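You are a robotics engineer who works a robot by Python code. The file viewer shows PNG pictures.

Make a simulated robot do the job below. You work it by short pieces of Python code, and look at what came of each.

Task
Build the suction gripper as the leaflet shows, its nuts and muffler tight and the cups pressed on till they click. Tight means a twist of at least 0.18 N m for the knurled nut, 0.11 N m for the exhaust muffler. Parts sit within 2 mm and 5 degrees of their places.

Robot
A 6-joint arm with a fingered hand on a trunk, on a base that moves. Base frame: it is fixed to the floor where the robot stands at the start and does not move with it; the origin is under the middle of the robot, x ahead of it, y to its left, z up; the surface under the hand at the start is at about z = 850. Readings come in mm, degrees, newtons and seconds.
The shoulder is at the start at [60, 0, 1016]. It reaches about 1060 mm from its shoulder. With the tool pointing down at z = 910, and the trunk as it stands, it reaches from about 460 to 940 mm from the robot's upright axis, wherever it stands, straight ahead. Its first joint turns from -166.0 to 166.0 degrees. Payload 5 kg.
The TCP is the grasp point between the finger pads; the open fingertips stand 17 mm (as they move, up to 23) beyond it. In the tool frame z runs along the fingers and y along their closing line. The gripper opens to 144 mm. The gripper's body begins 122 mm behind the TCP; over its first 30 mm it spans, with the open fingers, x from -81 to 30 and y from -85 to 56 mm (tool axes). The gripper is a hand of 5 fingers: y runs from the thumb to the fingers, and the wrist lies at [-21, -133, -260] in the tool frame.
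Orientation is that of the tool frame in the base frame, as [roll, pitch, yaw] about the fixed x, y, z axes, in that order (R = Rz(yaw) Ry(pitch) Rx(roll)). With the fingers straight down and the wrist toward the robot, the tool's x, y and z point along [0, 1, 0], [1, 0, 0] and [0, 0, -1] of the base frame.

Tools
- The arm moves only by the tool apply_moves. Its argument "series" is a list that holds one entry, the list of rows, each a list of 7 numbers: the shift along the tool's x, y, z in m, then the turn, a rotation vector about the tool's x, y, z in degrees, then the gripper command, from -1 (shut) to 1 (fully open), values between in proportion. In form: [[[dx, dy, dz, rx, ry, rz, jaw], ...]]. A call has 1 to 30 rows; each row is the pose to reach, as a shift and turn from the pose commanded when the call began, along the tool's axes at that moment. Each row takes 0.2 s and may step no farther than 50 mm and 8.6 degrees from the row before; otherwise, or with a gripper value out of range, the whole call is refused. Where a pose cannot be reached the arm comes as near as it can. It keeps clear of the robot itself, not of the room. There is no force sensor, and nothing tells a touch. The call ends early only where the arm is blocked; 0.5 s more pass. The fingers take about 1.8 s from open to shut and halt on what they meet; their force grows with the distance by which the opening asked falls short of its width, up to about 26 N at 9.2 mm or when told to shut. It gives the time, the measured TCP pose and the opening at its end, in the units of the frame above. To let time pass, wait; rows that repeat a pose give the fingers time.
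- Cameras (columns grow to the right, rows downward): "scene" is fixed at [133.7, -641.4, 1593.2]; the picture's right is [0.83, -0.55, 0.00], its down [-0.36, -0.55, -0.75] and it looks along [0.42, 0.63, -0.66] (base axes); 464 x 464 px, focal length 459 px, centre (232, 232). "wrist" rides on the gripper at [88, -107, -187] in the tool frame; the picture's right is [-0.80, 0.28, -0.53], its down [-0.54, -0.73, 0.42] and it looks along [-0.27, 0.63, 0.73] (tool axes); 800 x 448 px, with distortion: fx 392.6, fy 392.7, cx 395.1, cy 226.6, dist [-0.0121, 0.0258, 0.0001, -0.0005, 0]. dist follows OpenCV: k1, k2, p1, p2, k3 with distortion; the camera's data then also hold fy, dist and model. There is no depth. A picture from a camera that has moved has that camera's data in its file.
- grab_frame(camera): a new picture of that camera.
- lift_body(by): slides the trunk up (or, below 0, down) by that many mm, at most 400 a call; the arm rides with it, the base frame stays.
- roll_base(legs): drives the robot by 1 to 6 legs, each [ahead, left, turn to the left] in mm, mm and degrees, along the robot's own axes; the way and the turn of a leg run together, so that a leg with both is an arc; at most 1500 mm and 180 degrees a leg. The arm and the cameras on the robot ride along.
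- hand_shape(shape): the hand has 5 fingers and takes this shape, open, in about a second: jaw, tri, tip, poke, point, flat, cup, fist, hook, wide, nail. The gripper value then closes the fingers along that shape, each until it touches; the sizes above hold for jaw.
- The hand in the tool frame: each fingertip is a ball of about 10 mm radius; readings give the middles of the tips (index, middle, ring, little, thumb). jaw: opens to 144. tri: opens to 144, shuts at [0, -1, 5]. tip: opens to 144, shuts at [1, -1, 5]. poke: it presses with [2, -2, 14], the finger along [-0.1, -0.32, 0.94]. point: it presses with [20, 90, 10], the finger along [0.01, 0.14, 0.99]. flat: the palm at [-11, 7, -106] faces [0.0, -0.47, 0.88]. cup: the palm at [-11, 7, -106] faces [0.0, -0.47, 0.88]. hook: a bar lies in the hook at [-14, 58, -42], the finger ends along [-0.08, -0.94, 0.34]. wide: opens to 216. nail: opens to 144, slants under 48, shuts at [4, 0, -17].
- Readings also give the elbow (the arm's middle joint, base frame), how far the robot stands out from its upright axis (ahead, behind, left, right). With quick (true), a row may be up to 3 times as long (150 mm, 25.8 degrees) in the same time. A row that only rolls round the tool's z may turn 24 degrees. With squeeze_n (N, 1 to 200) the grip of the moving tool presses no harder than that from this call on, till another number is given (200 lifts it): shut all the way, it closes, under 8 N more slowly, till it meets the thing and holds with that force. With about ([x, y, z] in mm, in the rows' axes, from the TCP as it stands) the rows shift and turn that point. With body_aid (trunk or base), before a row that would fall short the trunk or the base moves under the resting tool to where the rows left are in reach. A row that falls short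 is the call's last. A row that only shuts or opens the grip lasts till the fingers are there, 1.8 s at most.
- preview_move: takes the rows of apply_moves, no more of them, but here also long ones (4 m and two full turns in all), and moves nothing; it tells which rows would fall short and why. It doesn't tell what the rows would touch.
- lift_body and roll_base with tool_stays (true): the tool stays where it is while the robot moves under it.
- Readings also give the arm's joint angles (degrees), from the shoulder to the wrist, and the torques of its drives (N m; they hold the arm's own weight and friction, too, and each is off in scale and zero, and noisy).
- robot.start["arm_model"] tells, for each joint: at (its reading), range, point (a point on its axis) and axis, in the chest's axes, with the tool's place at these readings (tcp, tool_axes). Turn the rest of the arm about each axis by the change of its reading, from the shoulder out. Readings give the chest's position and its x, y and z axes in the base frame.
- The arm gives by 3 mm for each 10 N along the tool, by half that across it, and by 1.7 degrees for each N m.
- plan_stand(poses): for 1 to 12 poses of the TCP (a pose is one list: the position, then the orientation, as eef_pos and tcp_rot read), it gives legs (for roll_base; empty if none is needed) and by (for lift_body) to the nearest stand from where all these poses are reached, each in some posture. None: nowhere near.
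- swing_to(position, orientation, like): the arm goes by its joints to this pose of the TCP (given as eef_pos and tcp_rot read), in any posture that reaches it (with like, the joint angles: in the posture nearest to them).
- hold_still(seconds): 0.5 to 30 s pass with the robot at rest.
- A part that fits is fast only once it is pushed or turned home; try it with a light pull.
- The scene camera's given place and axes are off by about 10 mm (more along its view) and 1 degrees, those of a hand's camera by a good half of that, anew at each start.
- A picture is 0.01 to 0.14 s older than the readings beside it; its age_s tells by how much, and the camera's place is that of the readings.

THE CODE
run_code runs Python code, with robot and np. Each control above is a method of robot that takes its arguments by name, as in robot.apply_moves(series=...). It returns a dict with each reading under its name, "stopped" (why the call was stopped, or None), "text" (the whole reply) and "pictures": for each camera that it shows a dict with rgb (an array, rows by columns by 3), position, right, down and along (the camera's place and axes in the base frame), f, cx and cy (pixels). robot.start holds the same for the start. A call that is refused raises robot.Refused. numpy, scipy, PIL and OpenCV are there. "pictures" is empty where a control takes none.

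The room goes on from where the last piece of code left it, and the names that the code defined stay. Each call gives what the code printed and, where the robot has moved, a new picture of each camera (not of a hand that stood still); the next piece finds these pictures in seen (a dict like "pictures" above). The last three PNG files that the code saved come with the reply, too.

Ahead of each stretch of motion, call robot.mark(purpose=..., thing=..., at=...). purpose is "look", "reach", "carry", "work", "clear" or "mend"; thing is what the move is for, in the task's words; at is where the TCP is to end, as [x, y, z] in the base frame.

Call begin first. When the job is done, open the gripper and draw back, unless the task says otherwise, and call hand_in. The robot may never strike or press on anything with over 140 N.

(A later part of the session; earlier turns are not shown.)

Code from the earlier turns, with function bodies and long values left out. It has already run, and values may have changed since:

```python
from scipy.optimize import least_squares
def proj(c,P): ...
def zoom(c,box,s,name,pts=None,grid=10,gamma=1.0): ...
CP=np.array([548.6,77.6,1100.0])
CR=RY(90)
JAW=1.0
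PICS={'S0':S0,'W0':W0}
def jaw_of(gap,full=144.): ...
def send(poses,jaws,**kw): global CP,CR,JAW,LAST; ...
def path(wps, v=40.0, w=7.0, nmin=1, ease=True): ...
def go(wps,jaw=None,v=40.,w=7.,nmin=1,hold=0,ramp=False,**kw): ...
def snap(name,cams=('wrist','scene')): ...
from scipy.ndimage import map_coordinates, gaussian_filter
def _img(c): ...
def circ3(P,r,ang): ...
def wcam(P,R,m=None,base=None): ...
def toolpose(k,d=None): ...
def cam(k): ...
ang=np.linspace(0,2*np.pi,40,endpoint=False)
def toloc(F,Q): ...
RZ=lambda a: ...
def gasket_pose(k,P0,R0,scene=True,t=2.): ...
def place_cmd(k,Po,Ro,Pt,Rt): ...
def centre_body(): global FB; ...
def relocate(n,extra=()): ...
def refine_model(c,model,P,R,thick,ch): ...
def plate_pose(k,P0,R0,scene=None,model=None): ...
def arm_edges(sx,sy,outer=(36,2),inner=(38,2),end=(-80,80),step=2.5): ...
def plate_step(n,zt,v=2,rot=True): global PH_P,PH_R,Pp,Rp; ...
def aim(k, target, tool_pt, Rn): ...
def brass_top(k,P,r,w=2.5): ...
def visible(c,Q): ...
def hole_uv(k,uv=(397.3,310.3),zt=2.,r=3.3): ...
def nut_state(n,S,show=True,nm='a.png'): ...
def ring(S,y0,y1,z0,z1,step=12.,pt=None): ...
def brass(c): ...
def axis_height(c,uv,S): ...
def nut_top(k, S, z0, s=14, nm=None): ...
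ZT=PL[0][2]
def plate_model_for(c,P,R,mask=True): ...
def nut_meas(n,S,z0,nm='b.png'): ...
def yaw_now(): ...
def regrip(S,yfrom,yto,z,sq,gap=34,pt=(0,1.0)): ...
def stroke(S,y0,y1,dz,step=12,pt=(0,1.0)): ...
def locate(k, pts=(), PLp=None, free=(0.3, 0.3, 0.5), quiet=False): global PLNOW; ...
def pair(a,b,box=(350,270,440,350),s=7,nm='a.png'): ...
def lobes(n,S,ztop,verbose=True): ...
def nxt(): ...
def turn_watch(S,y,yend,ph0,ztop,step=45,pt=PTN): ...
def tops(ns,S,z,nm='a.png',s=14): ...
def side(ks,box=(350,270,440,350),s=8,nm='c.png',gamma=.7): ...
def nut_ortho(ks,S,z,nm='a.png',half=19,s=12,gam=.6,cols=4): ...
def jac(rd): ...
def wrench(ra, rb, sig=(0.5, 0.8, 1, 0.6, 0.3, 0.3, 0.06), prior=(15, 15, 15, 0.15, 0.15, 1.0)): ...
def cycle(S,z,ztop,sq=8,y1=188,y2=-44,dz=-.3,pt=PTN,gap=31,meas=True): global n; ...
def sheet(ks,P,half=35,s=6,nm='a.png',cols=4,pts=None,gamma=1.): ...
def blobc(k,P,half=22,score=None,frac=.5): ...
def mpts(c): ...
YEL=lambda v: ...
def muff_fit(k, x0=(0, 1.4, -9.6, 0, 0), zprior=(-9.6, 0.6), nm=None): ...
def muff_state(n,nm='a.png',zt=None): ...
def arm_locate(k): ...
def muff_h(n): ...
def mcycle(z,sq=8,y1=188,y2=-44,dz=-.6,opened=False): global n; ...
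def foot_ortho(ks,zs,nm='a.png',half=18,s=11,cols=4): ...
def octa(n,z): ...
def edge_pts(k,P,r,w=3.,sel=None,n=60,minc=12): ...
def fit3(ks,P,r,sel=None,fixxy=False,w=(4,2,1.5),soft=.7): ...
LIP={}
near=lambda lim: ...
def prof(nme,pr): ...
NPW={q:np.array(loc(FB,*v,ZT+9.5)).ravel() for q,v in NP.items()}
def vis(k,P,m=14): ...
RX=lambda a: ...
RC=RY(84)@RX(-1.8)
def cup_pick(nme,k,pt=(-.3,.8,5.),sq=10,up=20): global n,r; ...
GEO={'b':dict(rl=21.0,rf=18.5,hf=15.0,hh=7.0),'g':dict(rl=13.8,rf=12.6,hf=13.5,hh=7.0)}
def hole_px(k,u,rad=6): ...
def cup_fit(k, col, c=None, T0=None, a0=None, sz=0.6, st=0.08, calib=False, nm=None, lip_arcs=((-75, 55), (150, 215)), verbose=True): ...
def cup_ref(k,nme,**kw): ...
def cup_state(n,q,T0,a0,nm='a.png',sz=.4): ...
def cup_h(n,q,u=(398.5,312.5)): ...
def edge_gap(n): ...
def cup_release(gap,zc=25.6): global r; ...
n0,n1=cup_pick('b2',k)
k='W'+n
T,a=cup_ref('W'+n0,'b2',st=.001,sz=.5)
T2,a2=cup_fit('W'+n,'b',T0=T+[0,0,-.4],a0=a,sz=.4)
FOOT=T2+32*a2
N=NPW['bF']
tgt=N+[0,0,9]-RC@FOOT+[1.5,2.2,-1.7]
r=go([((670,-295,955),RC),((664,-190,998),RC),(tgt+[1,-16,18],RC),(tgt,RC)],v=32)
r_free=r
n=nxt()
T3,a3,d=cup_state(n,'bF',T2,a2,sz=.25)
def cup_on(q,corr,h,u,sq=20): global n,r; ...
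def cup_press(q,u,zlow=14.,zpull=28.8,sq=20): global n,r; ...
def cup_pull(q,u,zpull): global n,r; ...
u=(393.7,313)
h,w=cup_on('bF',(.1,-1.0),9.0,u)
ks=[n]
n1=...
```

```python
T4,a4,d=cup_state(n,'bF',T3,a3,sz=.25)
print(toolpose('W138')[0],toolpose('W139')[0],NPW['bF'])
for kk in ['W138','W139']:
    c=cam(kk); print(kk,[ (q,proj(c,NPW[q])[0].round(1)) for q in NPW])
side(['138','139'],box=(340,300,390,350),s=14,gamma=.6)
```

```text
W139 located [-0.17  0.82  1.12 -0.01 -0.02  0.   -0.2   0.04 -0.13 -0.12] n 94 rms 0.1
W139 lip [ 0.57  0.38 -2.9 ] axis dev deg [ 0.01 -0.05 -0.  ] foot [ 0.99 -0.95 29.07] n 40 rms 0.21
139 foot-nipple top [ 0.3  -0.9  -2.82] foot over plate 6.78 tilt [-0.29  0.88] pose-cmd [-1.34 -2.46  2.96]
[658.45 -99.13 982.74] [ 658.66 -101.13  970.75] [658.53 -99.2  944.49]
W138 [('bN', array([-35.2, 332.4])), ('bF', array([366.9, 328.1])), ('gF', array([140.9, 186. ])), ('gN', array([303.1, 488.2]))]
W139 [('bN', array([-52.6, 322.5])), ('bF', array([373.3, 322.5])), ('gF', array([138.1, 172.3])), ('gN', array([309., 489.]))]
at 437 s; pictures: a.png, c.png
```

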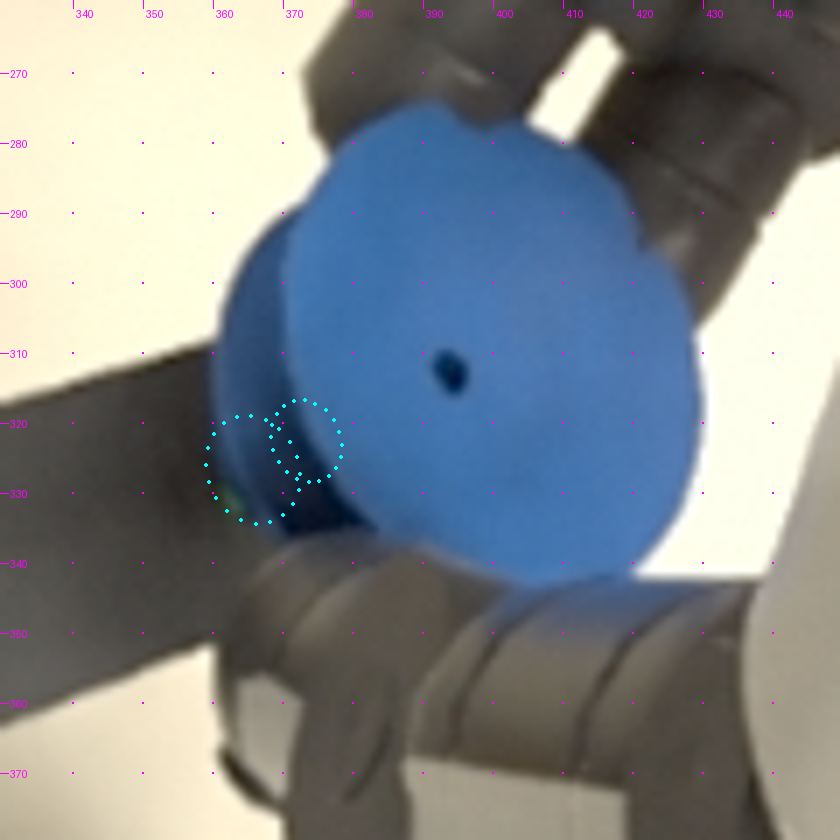

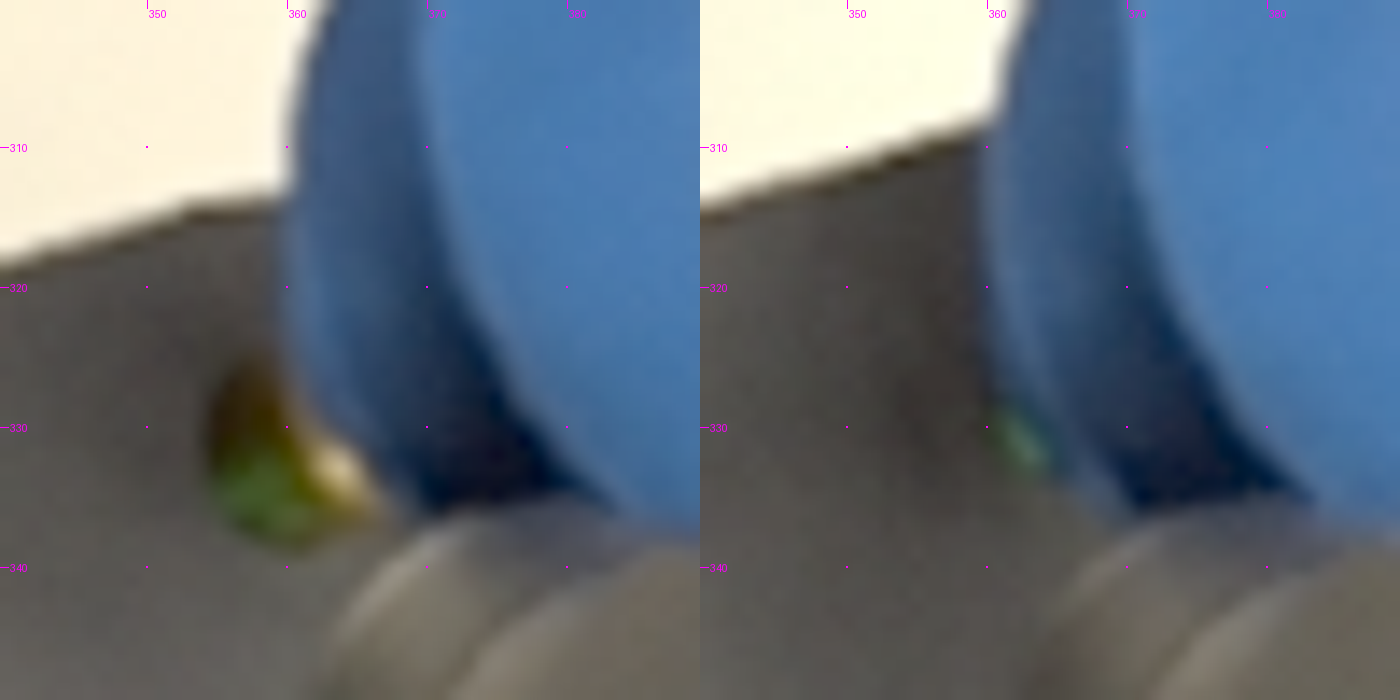

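```python
robot.mark(purpose="work",thing="second blue cup",at=[658.5,-99.5,962.0])
r=go([(CP+[-.2,.7,-2],CR),(np.r_[CP[:2]+[-.2,.7],ZT+14.5],CR)],v=3,squeeze_n=20); w=wrench(r,r_free)[0]; print('press',w,r['fingertips'][0],r['fingertips'][4])
n=nxt(); snap(n,('wrist',)); h1=cup_h(n,'bF',u); ks=[n]
if h1<1.5:
    h2=cup_pull('bF',u,29.5); ks.append(n)
side(ks,box=(335,260,445,370),s=6,gamma=.7)
```

```text
t 438.3 stop None pos [ 659.9 -100.7  961.9] err [ 0.1  -2.74 12.51] roterr [ 0.04 -0.61  0.1 ] gap 26.7
press [  6.45   1.14 -21.84  -0.05   0.     0.  ] [11.8, 21.1, 6.1] [0.0, -27.2, 4.1]
140 foot over plate -0.24 side -0.39 hole px [394.39 313.26] TCP over plate 27.08 cmd 14.5
t 439.5 stop None pos [ 658.6 -100.7  963.2] err [-1.2  -2.74 -1.19] roterr [-0.  -0.   0.2] gap 25.3
pull [-2.34  3.22  5.56 -0.06 -0.04  0.01]
141 foot over plate -0.01 side -0.21 hole px [393.73 312.85] TCP over plate 28.18 cmd 29.5
at 440 s; pictures: scene, wrist, c.png
```

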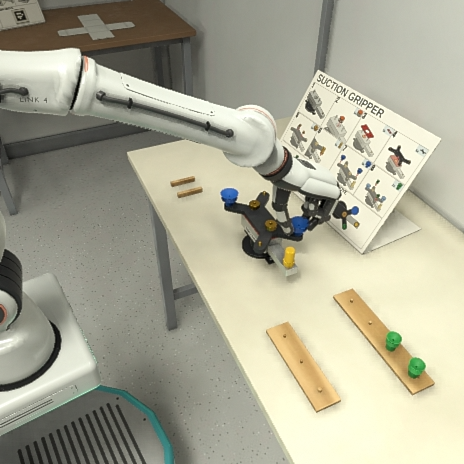

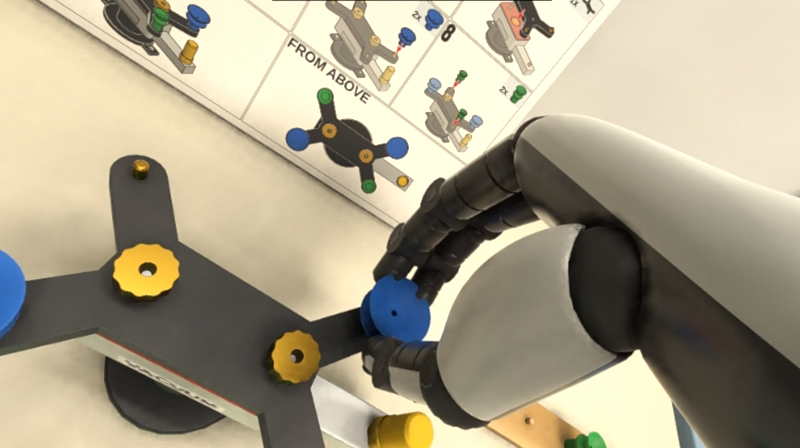

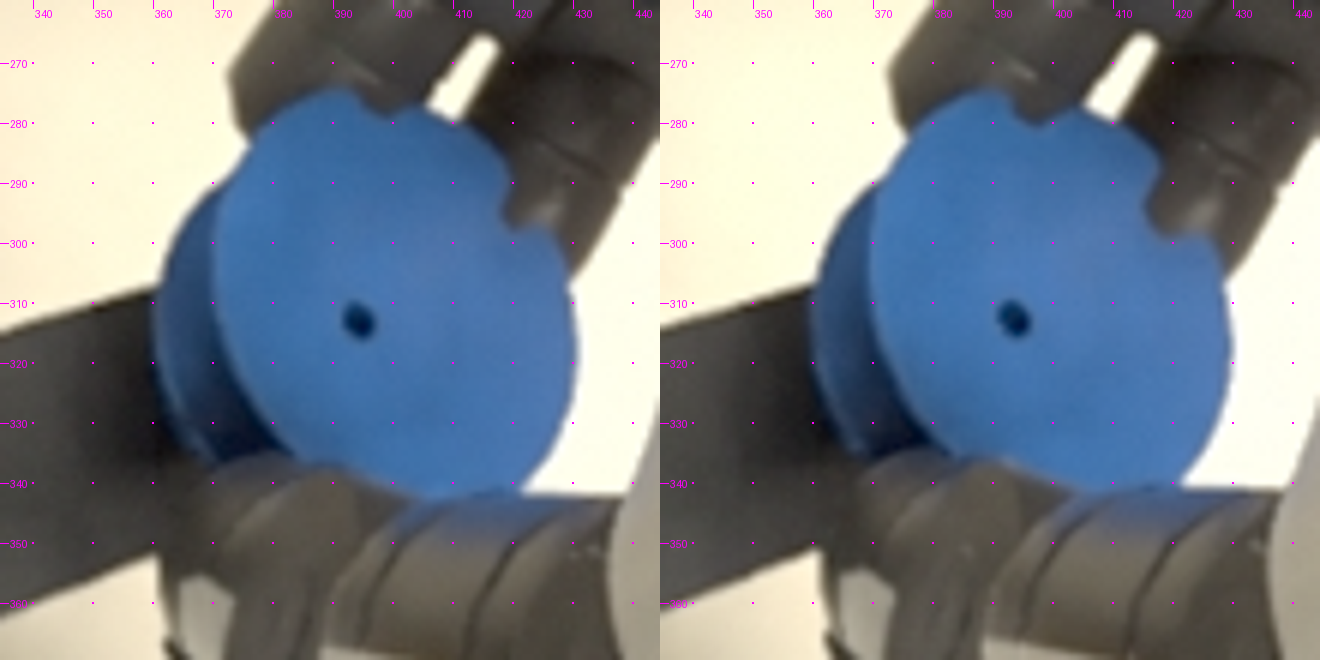

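```python
robot.mark(purpose="clear",thing="second blue cup",at=[659.0,-100.0,995.0])
r=send([(CP+[0,0,-1.5],CR)],[jaw_of(54)])
n=nxt(); snap(n,('wrist',)); cup_h(n,'bF',u)
robot.mark(purpose="reach",thing="first green cup",at=[663.4,-386.0,887.0])
ps=path([(CP+[0,0,33],RC),((661,-160,998),RC),((663,-330,955),RC),((663.4,-377,932),RC),((663.2,-383.7,917),RC)],34,7)
js=[JAW]*3+list(np.linspace(JAW,jaw_of(41),len(ps)-3)); r=send(ps,js)
n=nxt(); snap(n); k='W'+n; c=cam(k); L=LIP['g1']; u=proj(c,L[:3])[0]
zoom(c,(u[0]-50,u[1]-50,u[0]+50,u[1]+50),7,'a.png',pts=proj(c,circ3(L[:3],L[3],ang)),gamma=.8)
```

```text
t 440.2 stop None pos [658.3 -99.4 963.7] err [-1.5  -1.44  0.81] roterr [-0.  -0.   0.2] gap 28.5
142 foot over plate -0.26 side -0.02 hole px [393.23 313.77] TCP over plate 29.03 cmd 28.0
t 443.9 stop None pos [ 661.7 -386.8  918.4] err [-1.5 -3.1  1.4] roterr [ 0.1  -0.01  0.2 ] gap 41.1
at 444 s; pictures: scene, wrist, a.png
```

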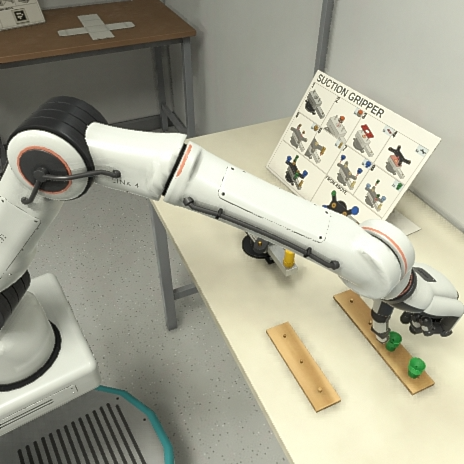

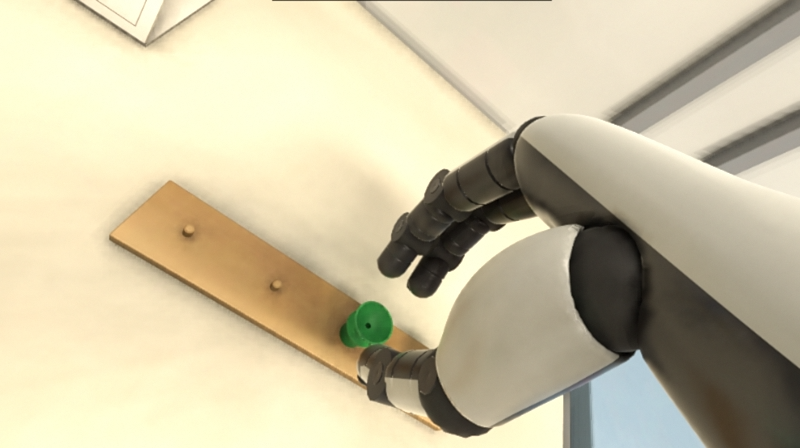

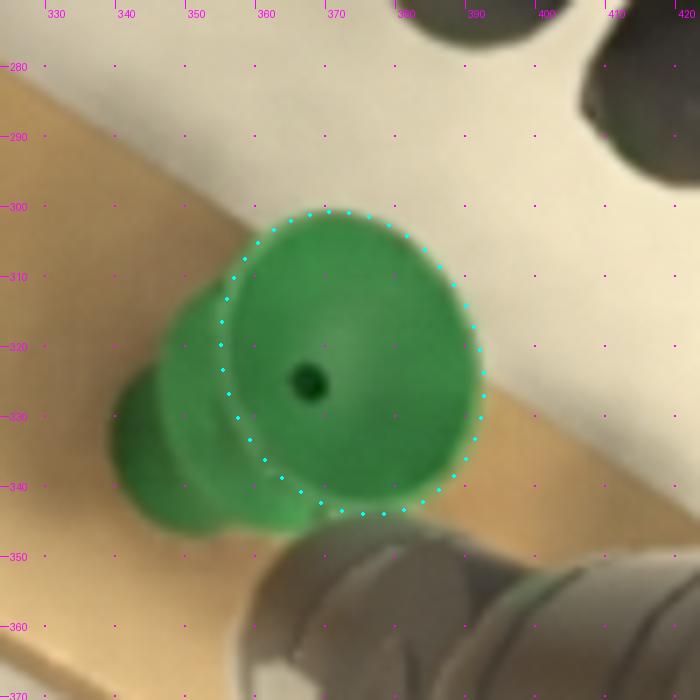

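```python
n0,n1=cup_pick('g1',k,pt=(-.3,1.4,5.))
robot.mark(purpose="carry",thing="first green cup",at=[679.0,55.0,963.0])
if r['finger_gap']>5:
    r=go([(CP+[0,0,20],CR)],v=6,nmin=3); print(r['fingertips'])
n=nxt(); snap(n); k='W'+n
T,a=cup_ref('W'+n0,'g1',calib=True,st=.001,sz=.3,nm='a.png'); T1,a1=cup_fit('W'+n1,'g',T0=T,a0=a); T2,a2=cup_fit('W'+n,'g',T0=T+[0,0,-.4],a0=a,sz=.4,nm='b.png')
side([n0,n1,n],box=(345,260,445,360),s=6,gamma=.8)
```

```text
lip at [ 663.4  -385.91  889.65] 0.19572948868389503
cmd [ 663.33 -382.9   885.7 ]
t 445.1 stop None pos [ 663.  -384.7  887.1] err [-0.33 -1.8   1.4 ] roterr [ 0.1  -0.01  0.2 ] gap 41.1
t 446.8 stop None pos [ 663.  -384.6  887.1] err [-0.33 -1.7   1.4 ] roterr [ 0.1  -0.01  0.2 ] gap 15.6
[[13.3, 15.5, 4.6], [-11.9, 16.9, 4.3], [-34.8, -10.6, -83.9], [-50.2, -9.9, -93.3], [-0.2, -18.5, 3.9]]
t 447.9 stop None pos [ 662.2 -383.7  907.4] err [-1.13 -0.8   1.7 ] roterr [ 0.1  -0.01  0.2 ] gap 12.7
[[11.8, 14.4, 5.4], [-13.1, 16.0, 6.3], [-36.1, -6.7, -92.4], [-51.9, -7.5, -99.1], [-0.6, -19.9, 4.6]]
{'rl': np.float64(13.830434743136124), 'rf': np.float64(12.77710911540593), 'hf': np.float64(13.3516351472115), 'hh': np.float64(7.534247780426235)}
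W144 lip [-0.72  1.12 -3.02] axis dev deg [-0.    0.01  0.  ] foot [-0.79  0.09 28.96] n 43 rms 0.23
W145 lip [ 1.89 -1.92 -9.4 ] axis dev deg [ 0.36 -1.47 -0.07] foot [ 2.02 -3.77 22.54] n 41 rms 0.29
W146 lip [ 0.45 -1.   -6.51] axis dev deg [-0.9  -2.47 -0.14] foot [-0.12 -3.41 25.4 ] n 35 rms 0.19
at 448 s; pictures: scene, wrist, a.png, b.png, c.png
```

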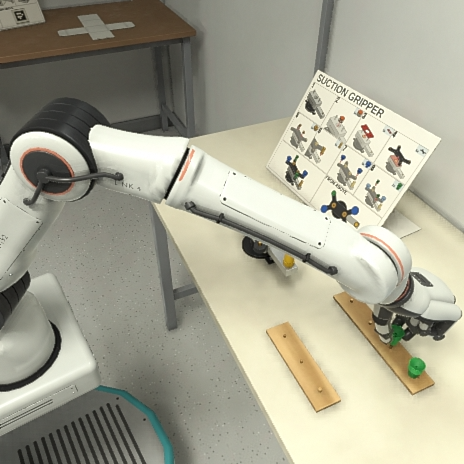

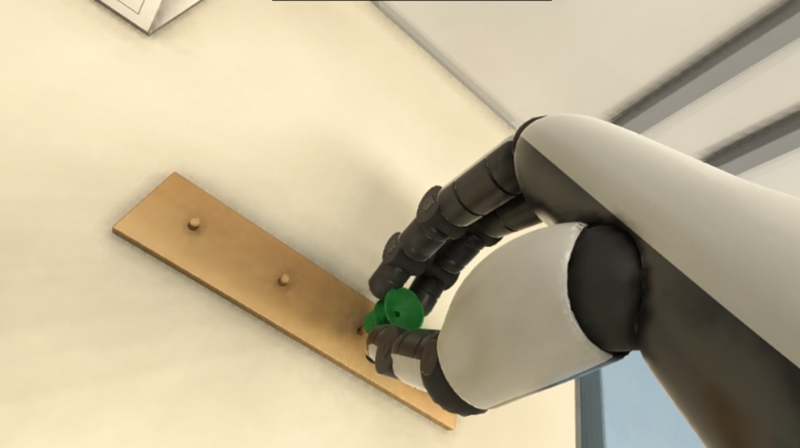

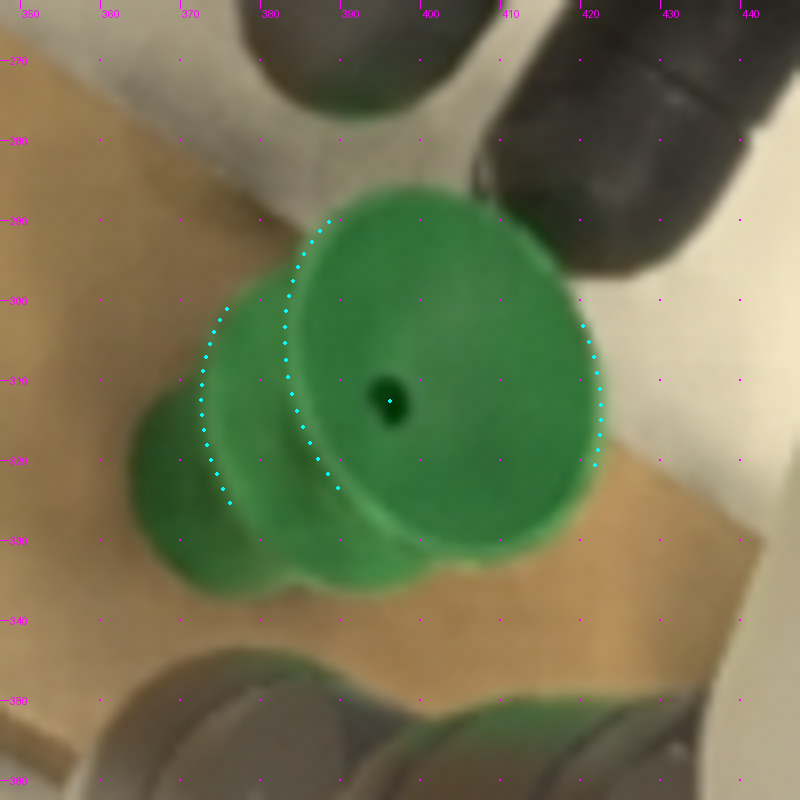

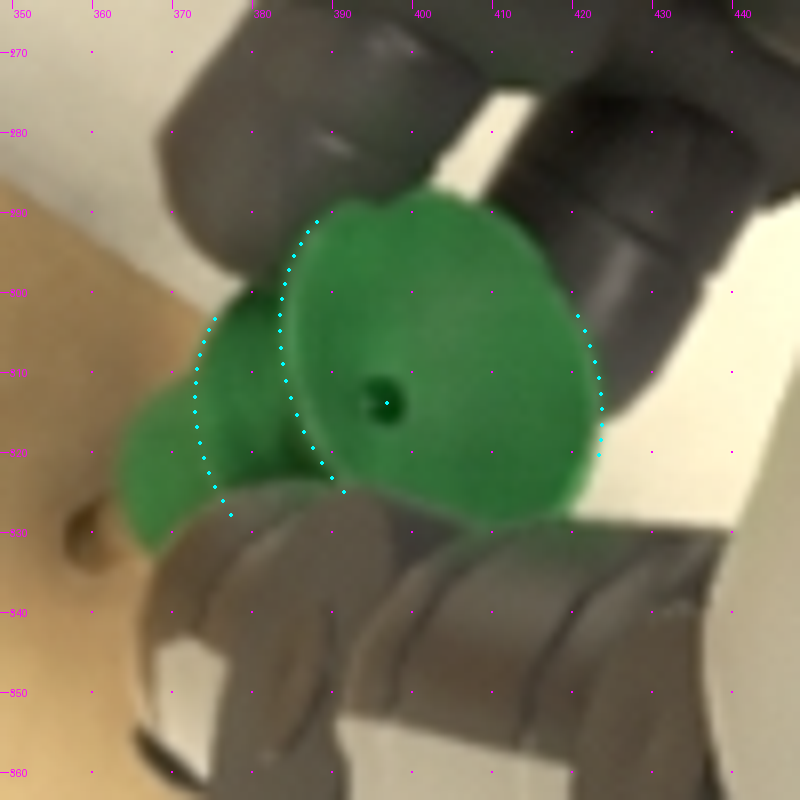

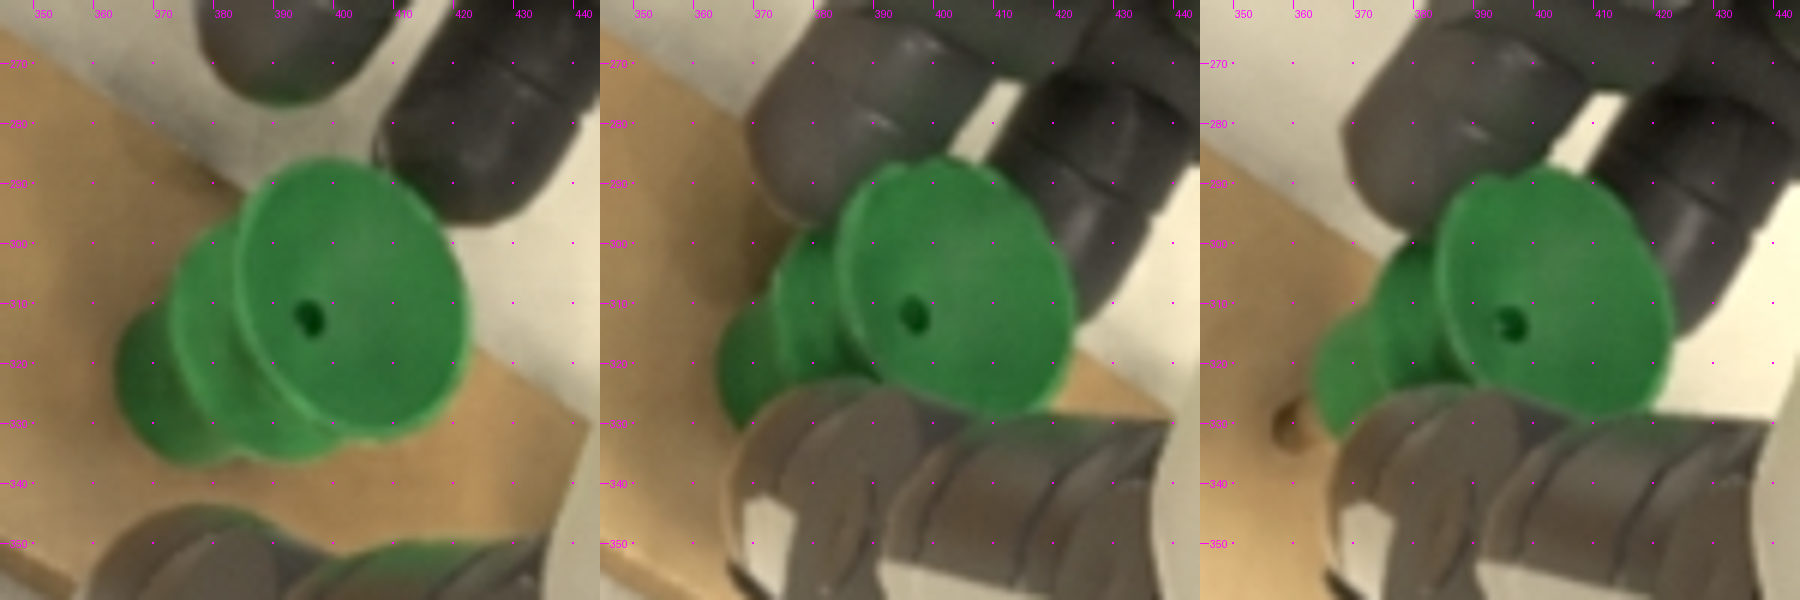

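```python
def green_fit(k,T0,a0,calib=False,nm=None):
    G=GEO['g']; G.setdefault('rs',8.5); c=wcam(np.zeros(3),np.eye(3),base=PICS[k]); c=dict(c); c['fl']=_img(PICS[k]); im=c['fl']; GR=gaussian_filter(im[...,1]-im[...,0],.5)
    a0=np.array(a0,float); e1=np.cross(a0,[0,1,0]); e1/=np.linalg.norm(e1); e2=np.cross(a0,e1)
    v=c['position']-T0; v-=a0*(v@a0); SG=1. if (proj(c,T0+np.cross(a0,v)*.05)-proj(c,T0))[0,1]>0 else -1.
    def parts(x):
        T=np.r_[x[:2],T0[2]]; a=a0+x[2]*e1+x[3]*e2; a/=np.linalg.norm(a); v=c['position']-T; v-=a*(v@a); v/=np.linalg.norm(v); w=np.cross(a,v)
        D=lambda t:np.cos(np.radians(t))[:,None]*v+np.sin(np.radians(t))[:,None]*w*SG
        tl=np.r_[np.arange(120,200,5),np.arange(232,256,4)]; tf=np.arange(-65,10,4)
        return np.vstack([T+x[5]*D(tl),T+32*a+x[6]*D(tf)]),np.vstack([D(tl),D(tf)]),T+x[4]*a,a,T
    x=np.r_[T0[:2],0,0,G['hh'],G.get('rl2',13.9),G['rs']]; xp=x.copy()
    for it in range(3):
        P,N,H,a,T=parts(x); u=proj(c,P); nn=proj(c,P+.2*N)-u; nn/=np.linalg.norm(nn,axis=1)[:,None]; s=np.arange(-3,3.01,.1); E=[];ok=[]
        for p,q in zip(u,nn):
            pts=p+s[:,None]*q; vv=map_coordinates(GR,[pts[:,1],pts[:,0]],order=1); g=vv[:-14]-vv[14:]; i=g.argmax(); E.append(p+s[i+7]*q); ok.append(g[i]>6 and 0<i<len(g)-1)
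        E=np.array(E); ok=np.array(ok); hp=hole_px(k,proj(c,H)[0])
        def f(x):
            P,_,H,_,_=parts(x); return np.r_[((proj(c,P)-E)*nn).sum(1)[ok]/.25,np.tile((proj(c,H)[0]-hp)/.2,3),x[2:4]/(.002 if calib else .1),(x[4:]-xp[4:])/(2. if calib else .005)]
        o=least_squares(f,x,loss='soft_l1'); x=o.x
    P,N,H,a,T=parts(x)
    if calib: G.update(hh=x[4],rl2=x[5],rs=x[6]); print(G)
    if nm: zoom(PICS[k],(345,265,445,365),7,nm,pts=proj(c,np.vstack([P,H])),gamma=.8)
    print(k,'lip',T,'axis dev',np.degrees(a-a0),'foot',T+32*a,'n',ok.sum(),'rms',round(np.median(np.abs(o.fun[:ok.sum()]))*.37,2)); return T,a
T,a=green_fit('W'+n0,T,a,calib=True); green_fit('W'+n1,T,a); T2,a2=green_fit('W'+n,T,a,nm='b.png')
```

```text
{'rl': np.float64(13.830434743136124), 'rf': np.float64(12.77710911540593), 'hf': np.float64(13.3516351472115), 'hh': np.float64(8.036507587675725), 'rs': np.float64(8.758834251077333), 'rl2': np.float64(13.87872281379816)}
W144 lip [-1.03  1.37 -3.02] axis dev [0.05 0.05 0.  ] foot [-1.07  0.36 28.97] n 41 rms 0.24
W145 lip [-1.57  1.77 -3.02] axis dev [1.05 0.31 0.  ] foot [-1.03  0.94 28.97] n 41 rms 0.26
W146 lip [-1.72  1.   -3.02] axis dev [ 1.26 -0.74 -0.04] foot [-1.06 -0.42 28.94] n 41 rms 0.24
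at 448 s; pictures: b.png
```

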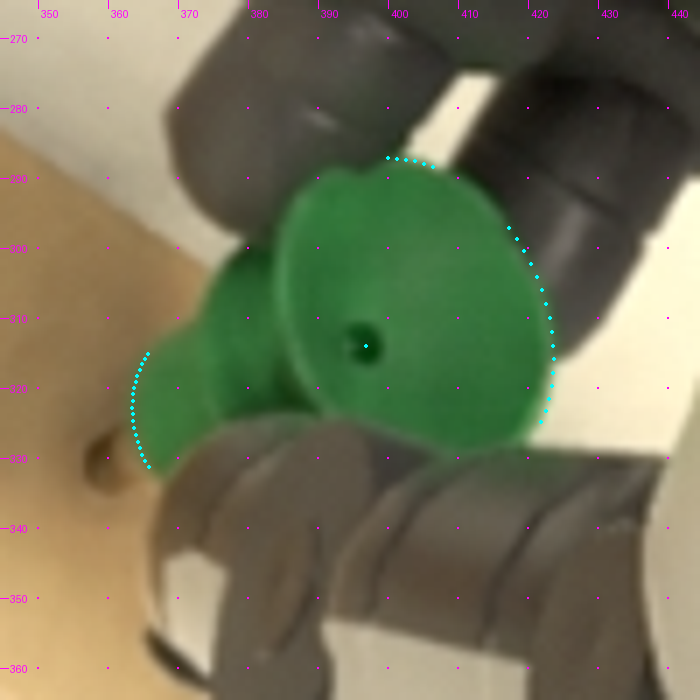

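```python
FOOT=T2+32*a2; N=NPW['gF']; tgt=N+[0,0,9]-RC@FOOT+[1.5,2.0,-1.7]; print(tgt)
r=go([((664,-345,960),RC),((668,-200,1014),RC),((677,-20,1014),RC),(tgt+[0,-14,16],RC),(tgt,RC)],v=36); print(r['fingertips'],r['joint torques']); r_free=r
def green_state(n,q,T0,a0,nm='a.png'):
    k='W'+n; locate(k); T,a=green_fit(k,T0,a0); P,R=toolpose(k); F=P+R@(T+32*a); N=NPW[q]
    print(n,'foot-nipple top',F-N,'foot over plate',round(F[2]-ZT,2),'tilt',np.degrees(R@a)[:2],'pose-cmd',P-PICS[k]['cmd'][0])
    c=cam(k); zoom(c,(335,275,430,365),9,nm,gamma=.7,pts=proj(c,np.vstack([circ3(N,2.3,ang[::2]),circ3(N-[0,0,9.6],3.5,ang[::2])])))
    return T,a,F-N
n=nxt(); snap(n); T3,a3,d=green_state(n,'gF',T2,a2)
```

```text
[680.66  58.43 980.74]
t 452.4 stop None pos [679.2  55.7 982.4] err [-1.46 -2.73  1.66] roterr [0.12 0.19 0.1 ] gap 13.1
[[11.8, 14.4, 5.4], [-13.1, 15.5, 4.9], [-36.2, -6.0, -93.8], [-51.9, -7.5, -99.1], [-0.7, -19.0, 4.0]] [0.44, -24.11, -0.62, -15.75, -0.38, -2.21, 0.08]
W147 located [-0.31  0.38 -0.18  0.01  0.01 -0.01 -0.25  0.07 -0.08 -0.1 ] n 25 rms 0.06
W147 lip [-1.94  1.07 -3.02] axis dev [-0.32  1.21  0.05] foot [-1.45  0.33 28.97] n 41 rms 0.3
147 foot-nipple top [ 0.72 -1.35  8.08] foot over plate 17.68 tilt [0.34 0.92] pose-cmd [-1.38 -2.94  0.79]
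at 452 s; pictures: scene, wrist, a.png
```

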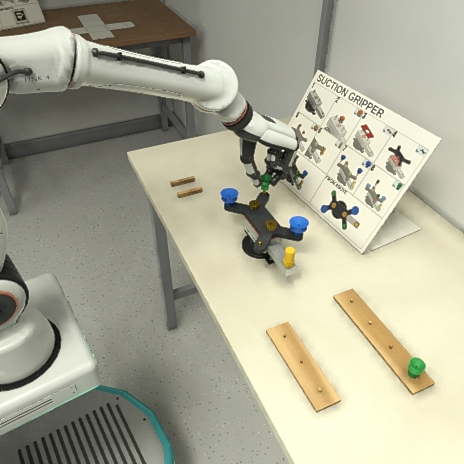

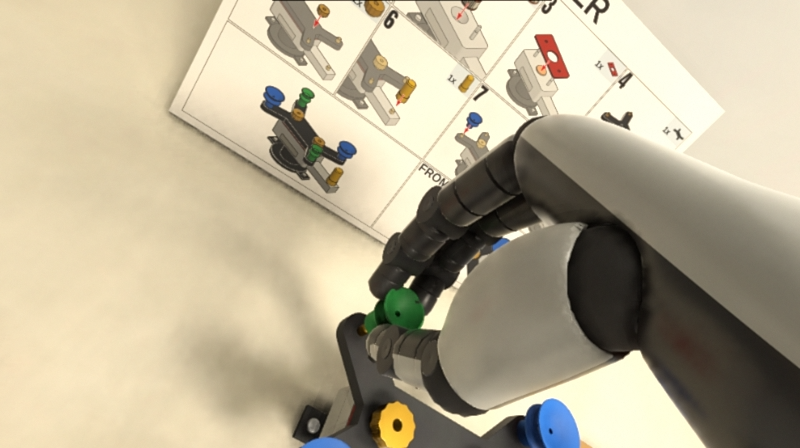

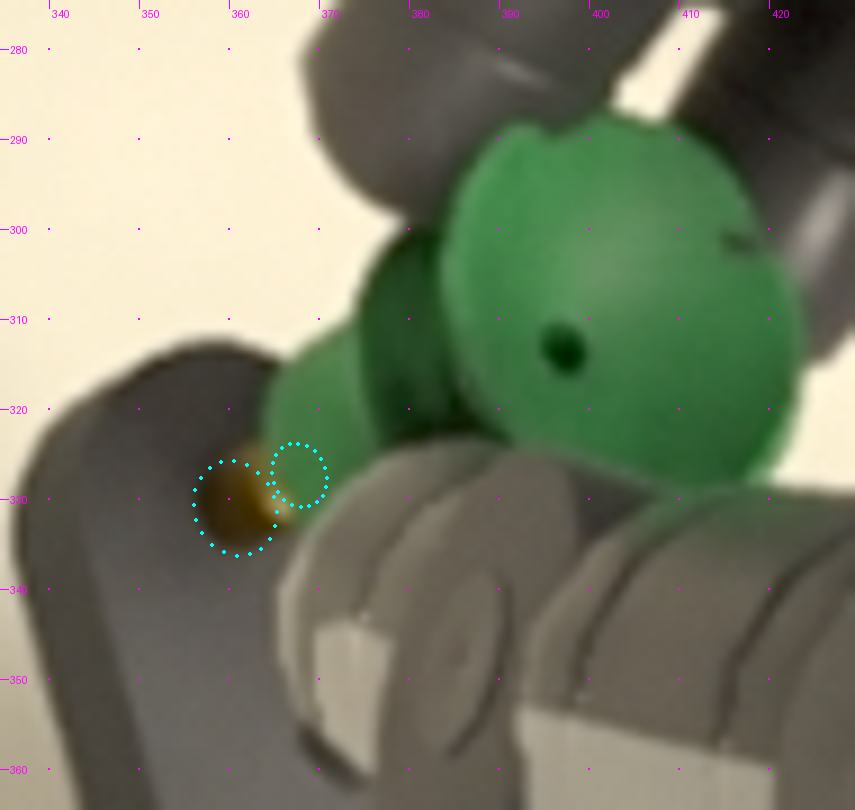

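```python
u=(397,313.5)
h,w=cup_on('gF',(-.4,.7),8.5,u); T4,a4,d=green_state(n,'gF',T3,a3)
```

```text
t 453.7 stop None pos [679.1  58.4 970.4] err [-1.16 -0.73  2.66] roterr [0.12 0.19 0.1 ] gap 13.4
[-0.74  1.71 -1.27 -0.04  0.    0.05]
148 foot over plate 7.99 side 0.28 hole px [397.57 313.68] TCP over plate 35.46 cmd 32.84
W148 located [ 0.51 -0.04  0.18 -0.    0.    0.01 -0.25 -0.1   0.01 -0.09] n 16 rms 0.08
W148 lip [-2.14  1.35 -3.02] axis dev [ 0.04 -1.6  -0.06] foot [-1.63 -0.28 28.94] n 41 rms 0.25
148 foot-nipple top [ 0.39 -0.15 -3.07] foot over plate 6.53 tilt [-1.25  1.14] pose-cmd [-0.68 -2.33  2.62]
at 454 s; pictures: scene, wrist, a.png
```

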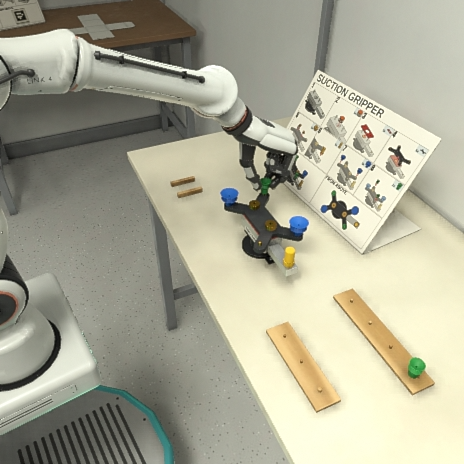

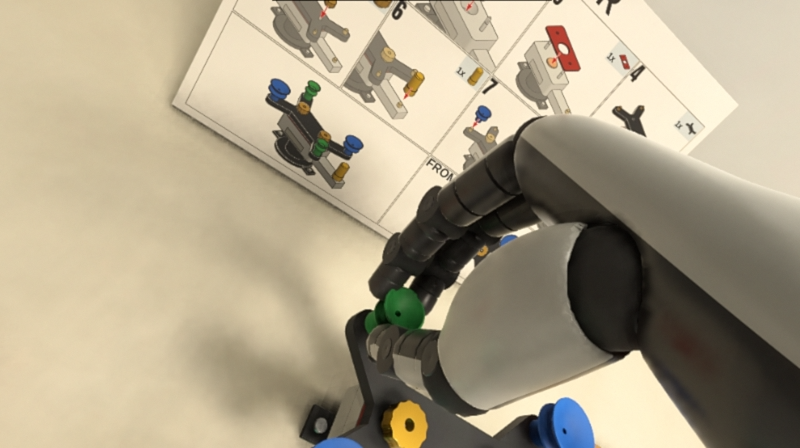

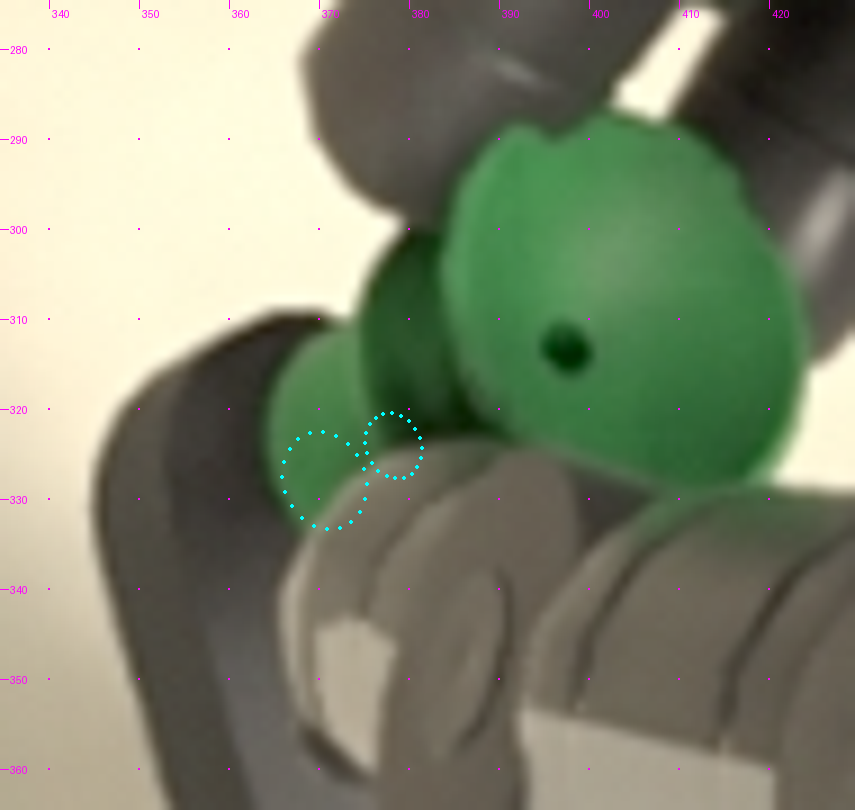

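```python
robot.mark(purpose="work",thing="first green cup",at=[679.2,56.5,962.0])
h1,n1=cup_press('gF',u,zlow=15.,sq=17); ks=[n]
if h1<1.8:
    h2=cup_pull('gF',u,29.0); ks.append(n)
side(ks,box=(335,270,435,370),s=7,gamma=.7)
```

```text
t 455.6 stop None pos [679.4  56.8 962.7] err [-0.86 -2.33 12.81] roterr [ 0.06 -0.41 -0.  ] gap 13.6
press [  2.38   2.35 -16.38  -0.02   0.03  -0.03] [12.2, 13.0, 5.2] [-0.7, -19.0, 4.0]
149 foot over plate 0.6 side -0.31 hole px [398.73 314.35] TCP over plate 27.42 cmd 15.0
t 456.8 stop None pos [679.7  56.9 963.4] err [-0.56 -2.23 -0.49] roterr [-0. -0. -0.] gap 13.1
pull [-3.06  2.35  4.53 -0.04  0.01 -0.06]
150 foot over plate 0.53 side -0.2 hole px [397.2  314.08] TCP over plate 28.05 cmd 29.0
at 457 s; pictures: scene, wrist, c.png
```

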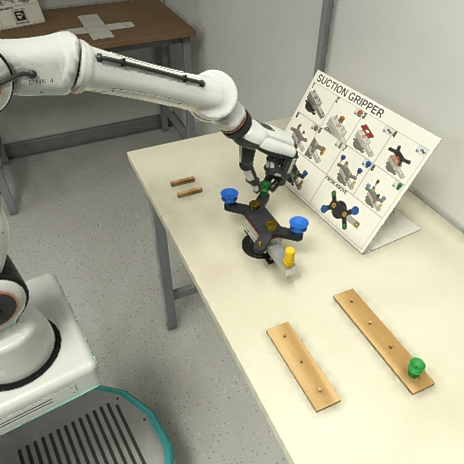

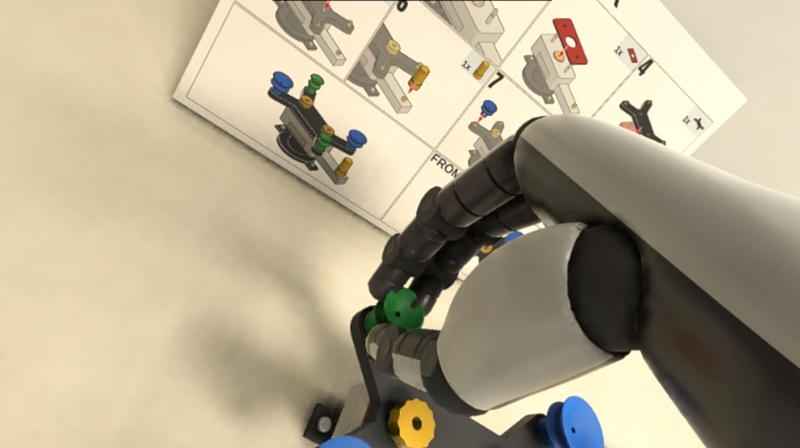

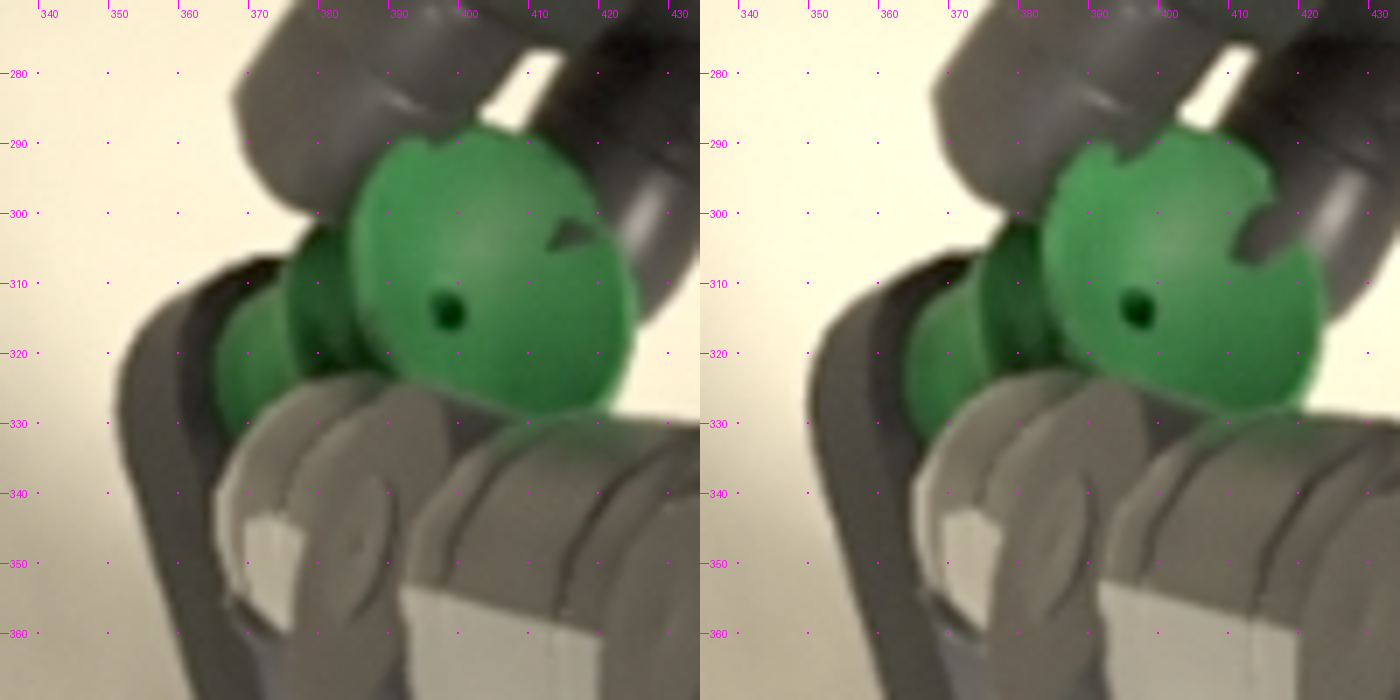

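```python
GEO['g']['hh']=7.6
robot.mark(purpose="clear",thing="first green cup",at=[679.5,56.5,1000.0])
r=send([(CP,CR)],[jaw_of(41)])
n=nxt(); snap(n,('wrist',)); cup_h(n,'gF',u); print(edge_gap(n),edge_gap('149'),edge_gap('150'))
robot.mark(purpose="reach",thing="second green cup",at=[655.0,-447.5,887.0])
r=go([(CP+[0,0,34],RC),((676,0,1004),RC),((666,-170,1002),RC),((657,-385,955),RC),((655.2,-438,932),RC),((655.0,-445,917),RC)],v=38)
n=nxt(); snap(n); k='W'+n; c=cam(k); L=LIP['g2']; u=proj(c,L[:3])[0]
zoom(c,(u[0]-50,u[1]-50,u[0]+50,u[1]+50),7,'a.png',pts=proj(c,circ3(L[:3],L[3],ang)),gamma=.8)
```

```text
t 458.5 stop None pos [678.5  57.6 965.4] err [-1.76 -1.53  1.51] roterr [0.21 0.08 0.1 ] gap 41.0
151 foot over plate -0.07 side -0.22 hole px [396.2  315.72] TCP over plate 30.4 cmd 29.0
46.703359853446614 47.56331775721816 47.48261755037464
t 463.2 stop None pos [ 654.2 -446.7  919. ] err [-0.8 -1.7  2. ] roterr [0.21 0.08 0.1 ] gap 41.1
at 463 s; pictures: scene, wrist, a.png
```

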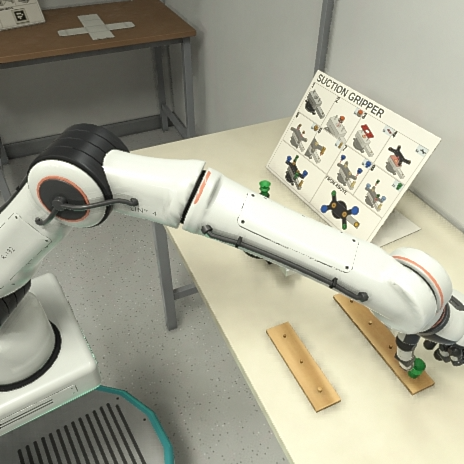

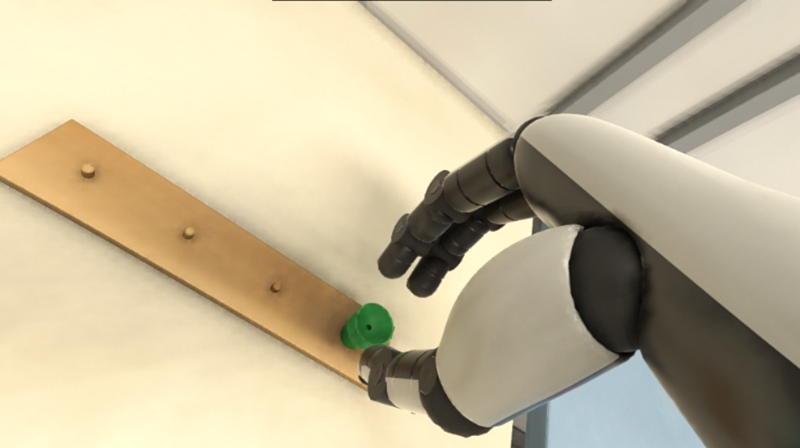

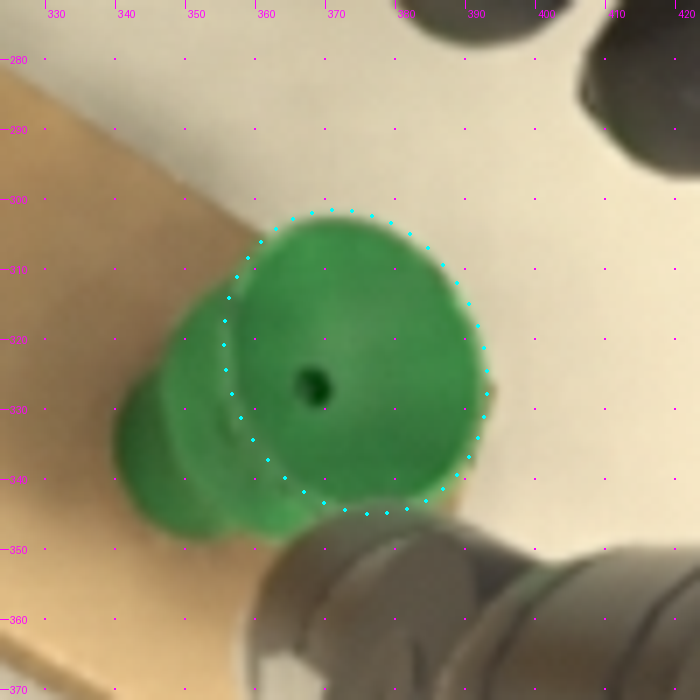

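```python
GEO['g']['hh']=8.04
n0,n1=cup_pick('g2',k,pt=(-.3,1.4,5.))
robot.mark(purpose="carry",thing="second green cup",at=[567.0,-86.0,963.0])
if r['finger_gap']>5:
    r=go([(CP+[0,0,20],CR)],v=6,nmin=3); print(r['fingertips'])
n=nxt(); snap(n); k='W'+n
P,R=toolpose('W'+n0); T,a=green_fit('W'+n0,R.T@(LIP['g2'][:3]-P),R.T@[0,0,-1.]); green_fit('W'+n1,T,a); T2,a2=green_fit('W'+n,T,a,nm='b.png')
side([n0,n1,n],box=(345,260,445,360),s=6,gamma=.8)
```

```text
lip at [ 654.44 -447.83  889.65] 0.33731915532072815
cmd [ 653.89 -444.89  885.7 ]
t 464.6 stop None pos [ 652.3 -446.6  888.4] err [-1.59 -1.71  2.7 ] roterr [0.31 0.07 0.1 ] gap 41.1
t 466.5 stop None pos [ 653.5 -446.7  888. ] err [-0.39 -1.81  2.3 ] roterr [ 0.2  -0.02 -0.  ] gap 12.6
[[13.0, 15.4, 5.8], [-11.8, 15.7, 5.0], [-34.7, -10.1, -85.1], [-51.0, -9.6, -94.0], [0.3, -20.1, 4.5]]
t 467.9 stop None pos [ 651.8 -446.8  907.5] err [-2.09 -1.91  1.8 ] roterr [ 0.11  0.09 -0.1 ] gap 12.7
[[12.4, 15.1, 6.2], [-11.8, 15.7, 5.0], [-35.4, -7.4, -93.5], [-51.9, -7.8, -100.3], [0.3, -20.1, 4.5]]
W153 lip [-0.41  2.59 -1.36] axis dev [-0.31  0.18  0.  ] foot [-0.68  1.75 30.62] n 41 rms 0.16
W154 lip [-1.23  1.71 -1.36] axis dev [0.22 0.04 0.  ] foot [-1.38  0.9  30.63] n 41 rms 0.39
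W155 lip [-1.5   1.39 -1.36] axis dev [ 0.12 -0.19 -0.  ] foot [-1.7   0.45 30.62] n 41 rms 0.27
at 468 s; pictures: scene, wrist, b.png, c.png
```

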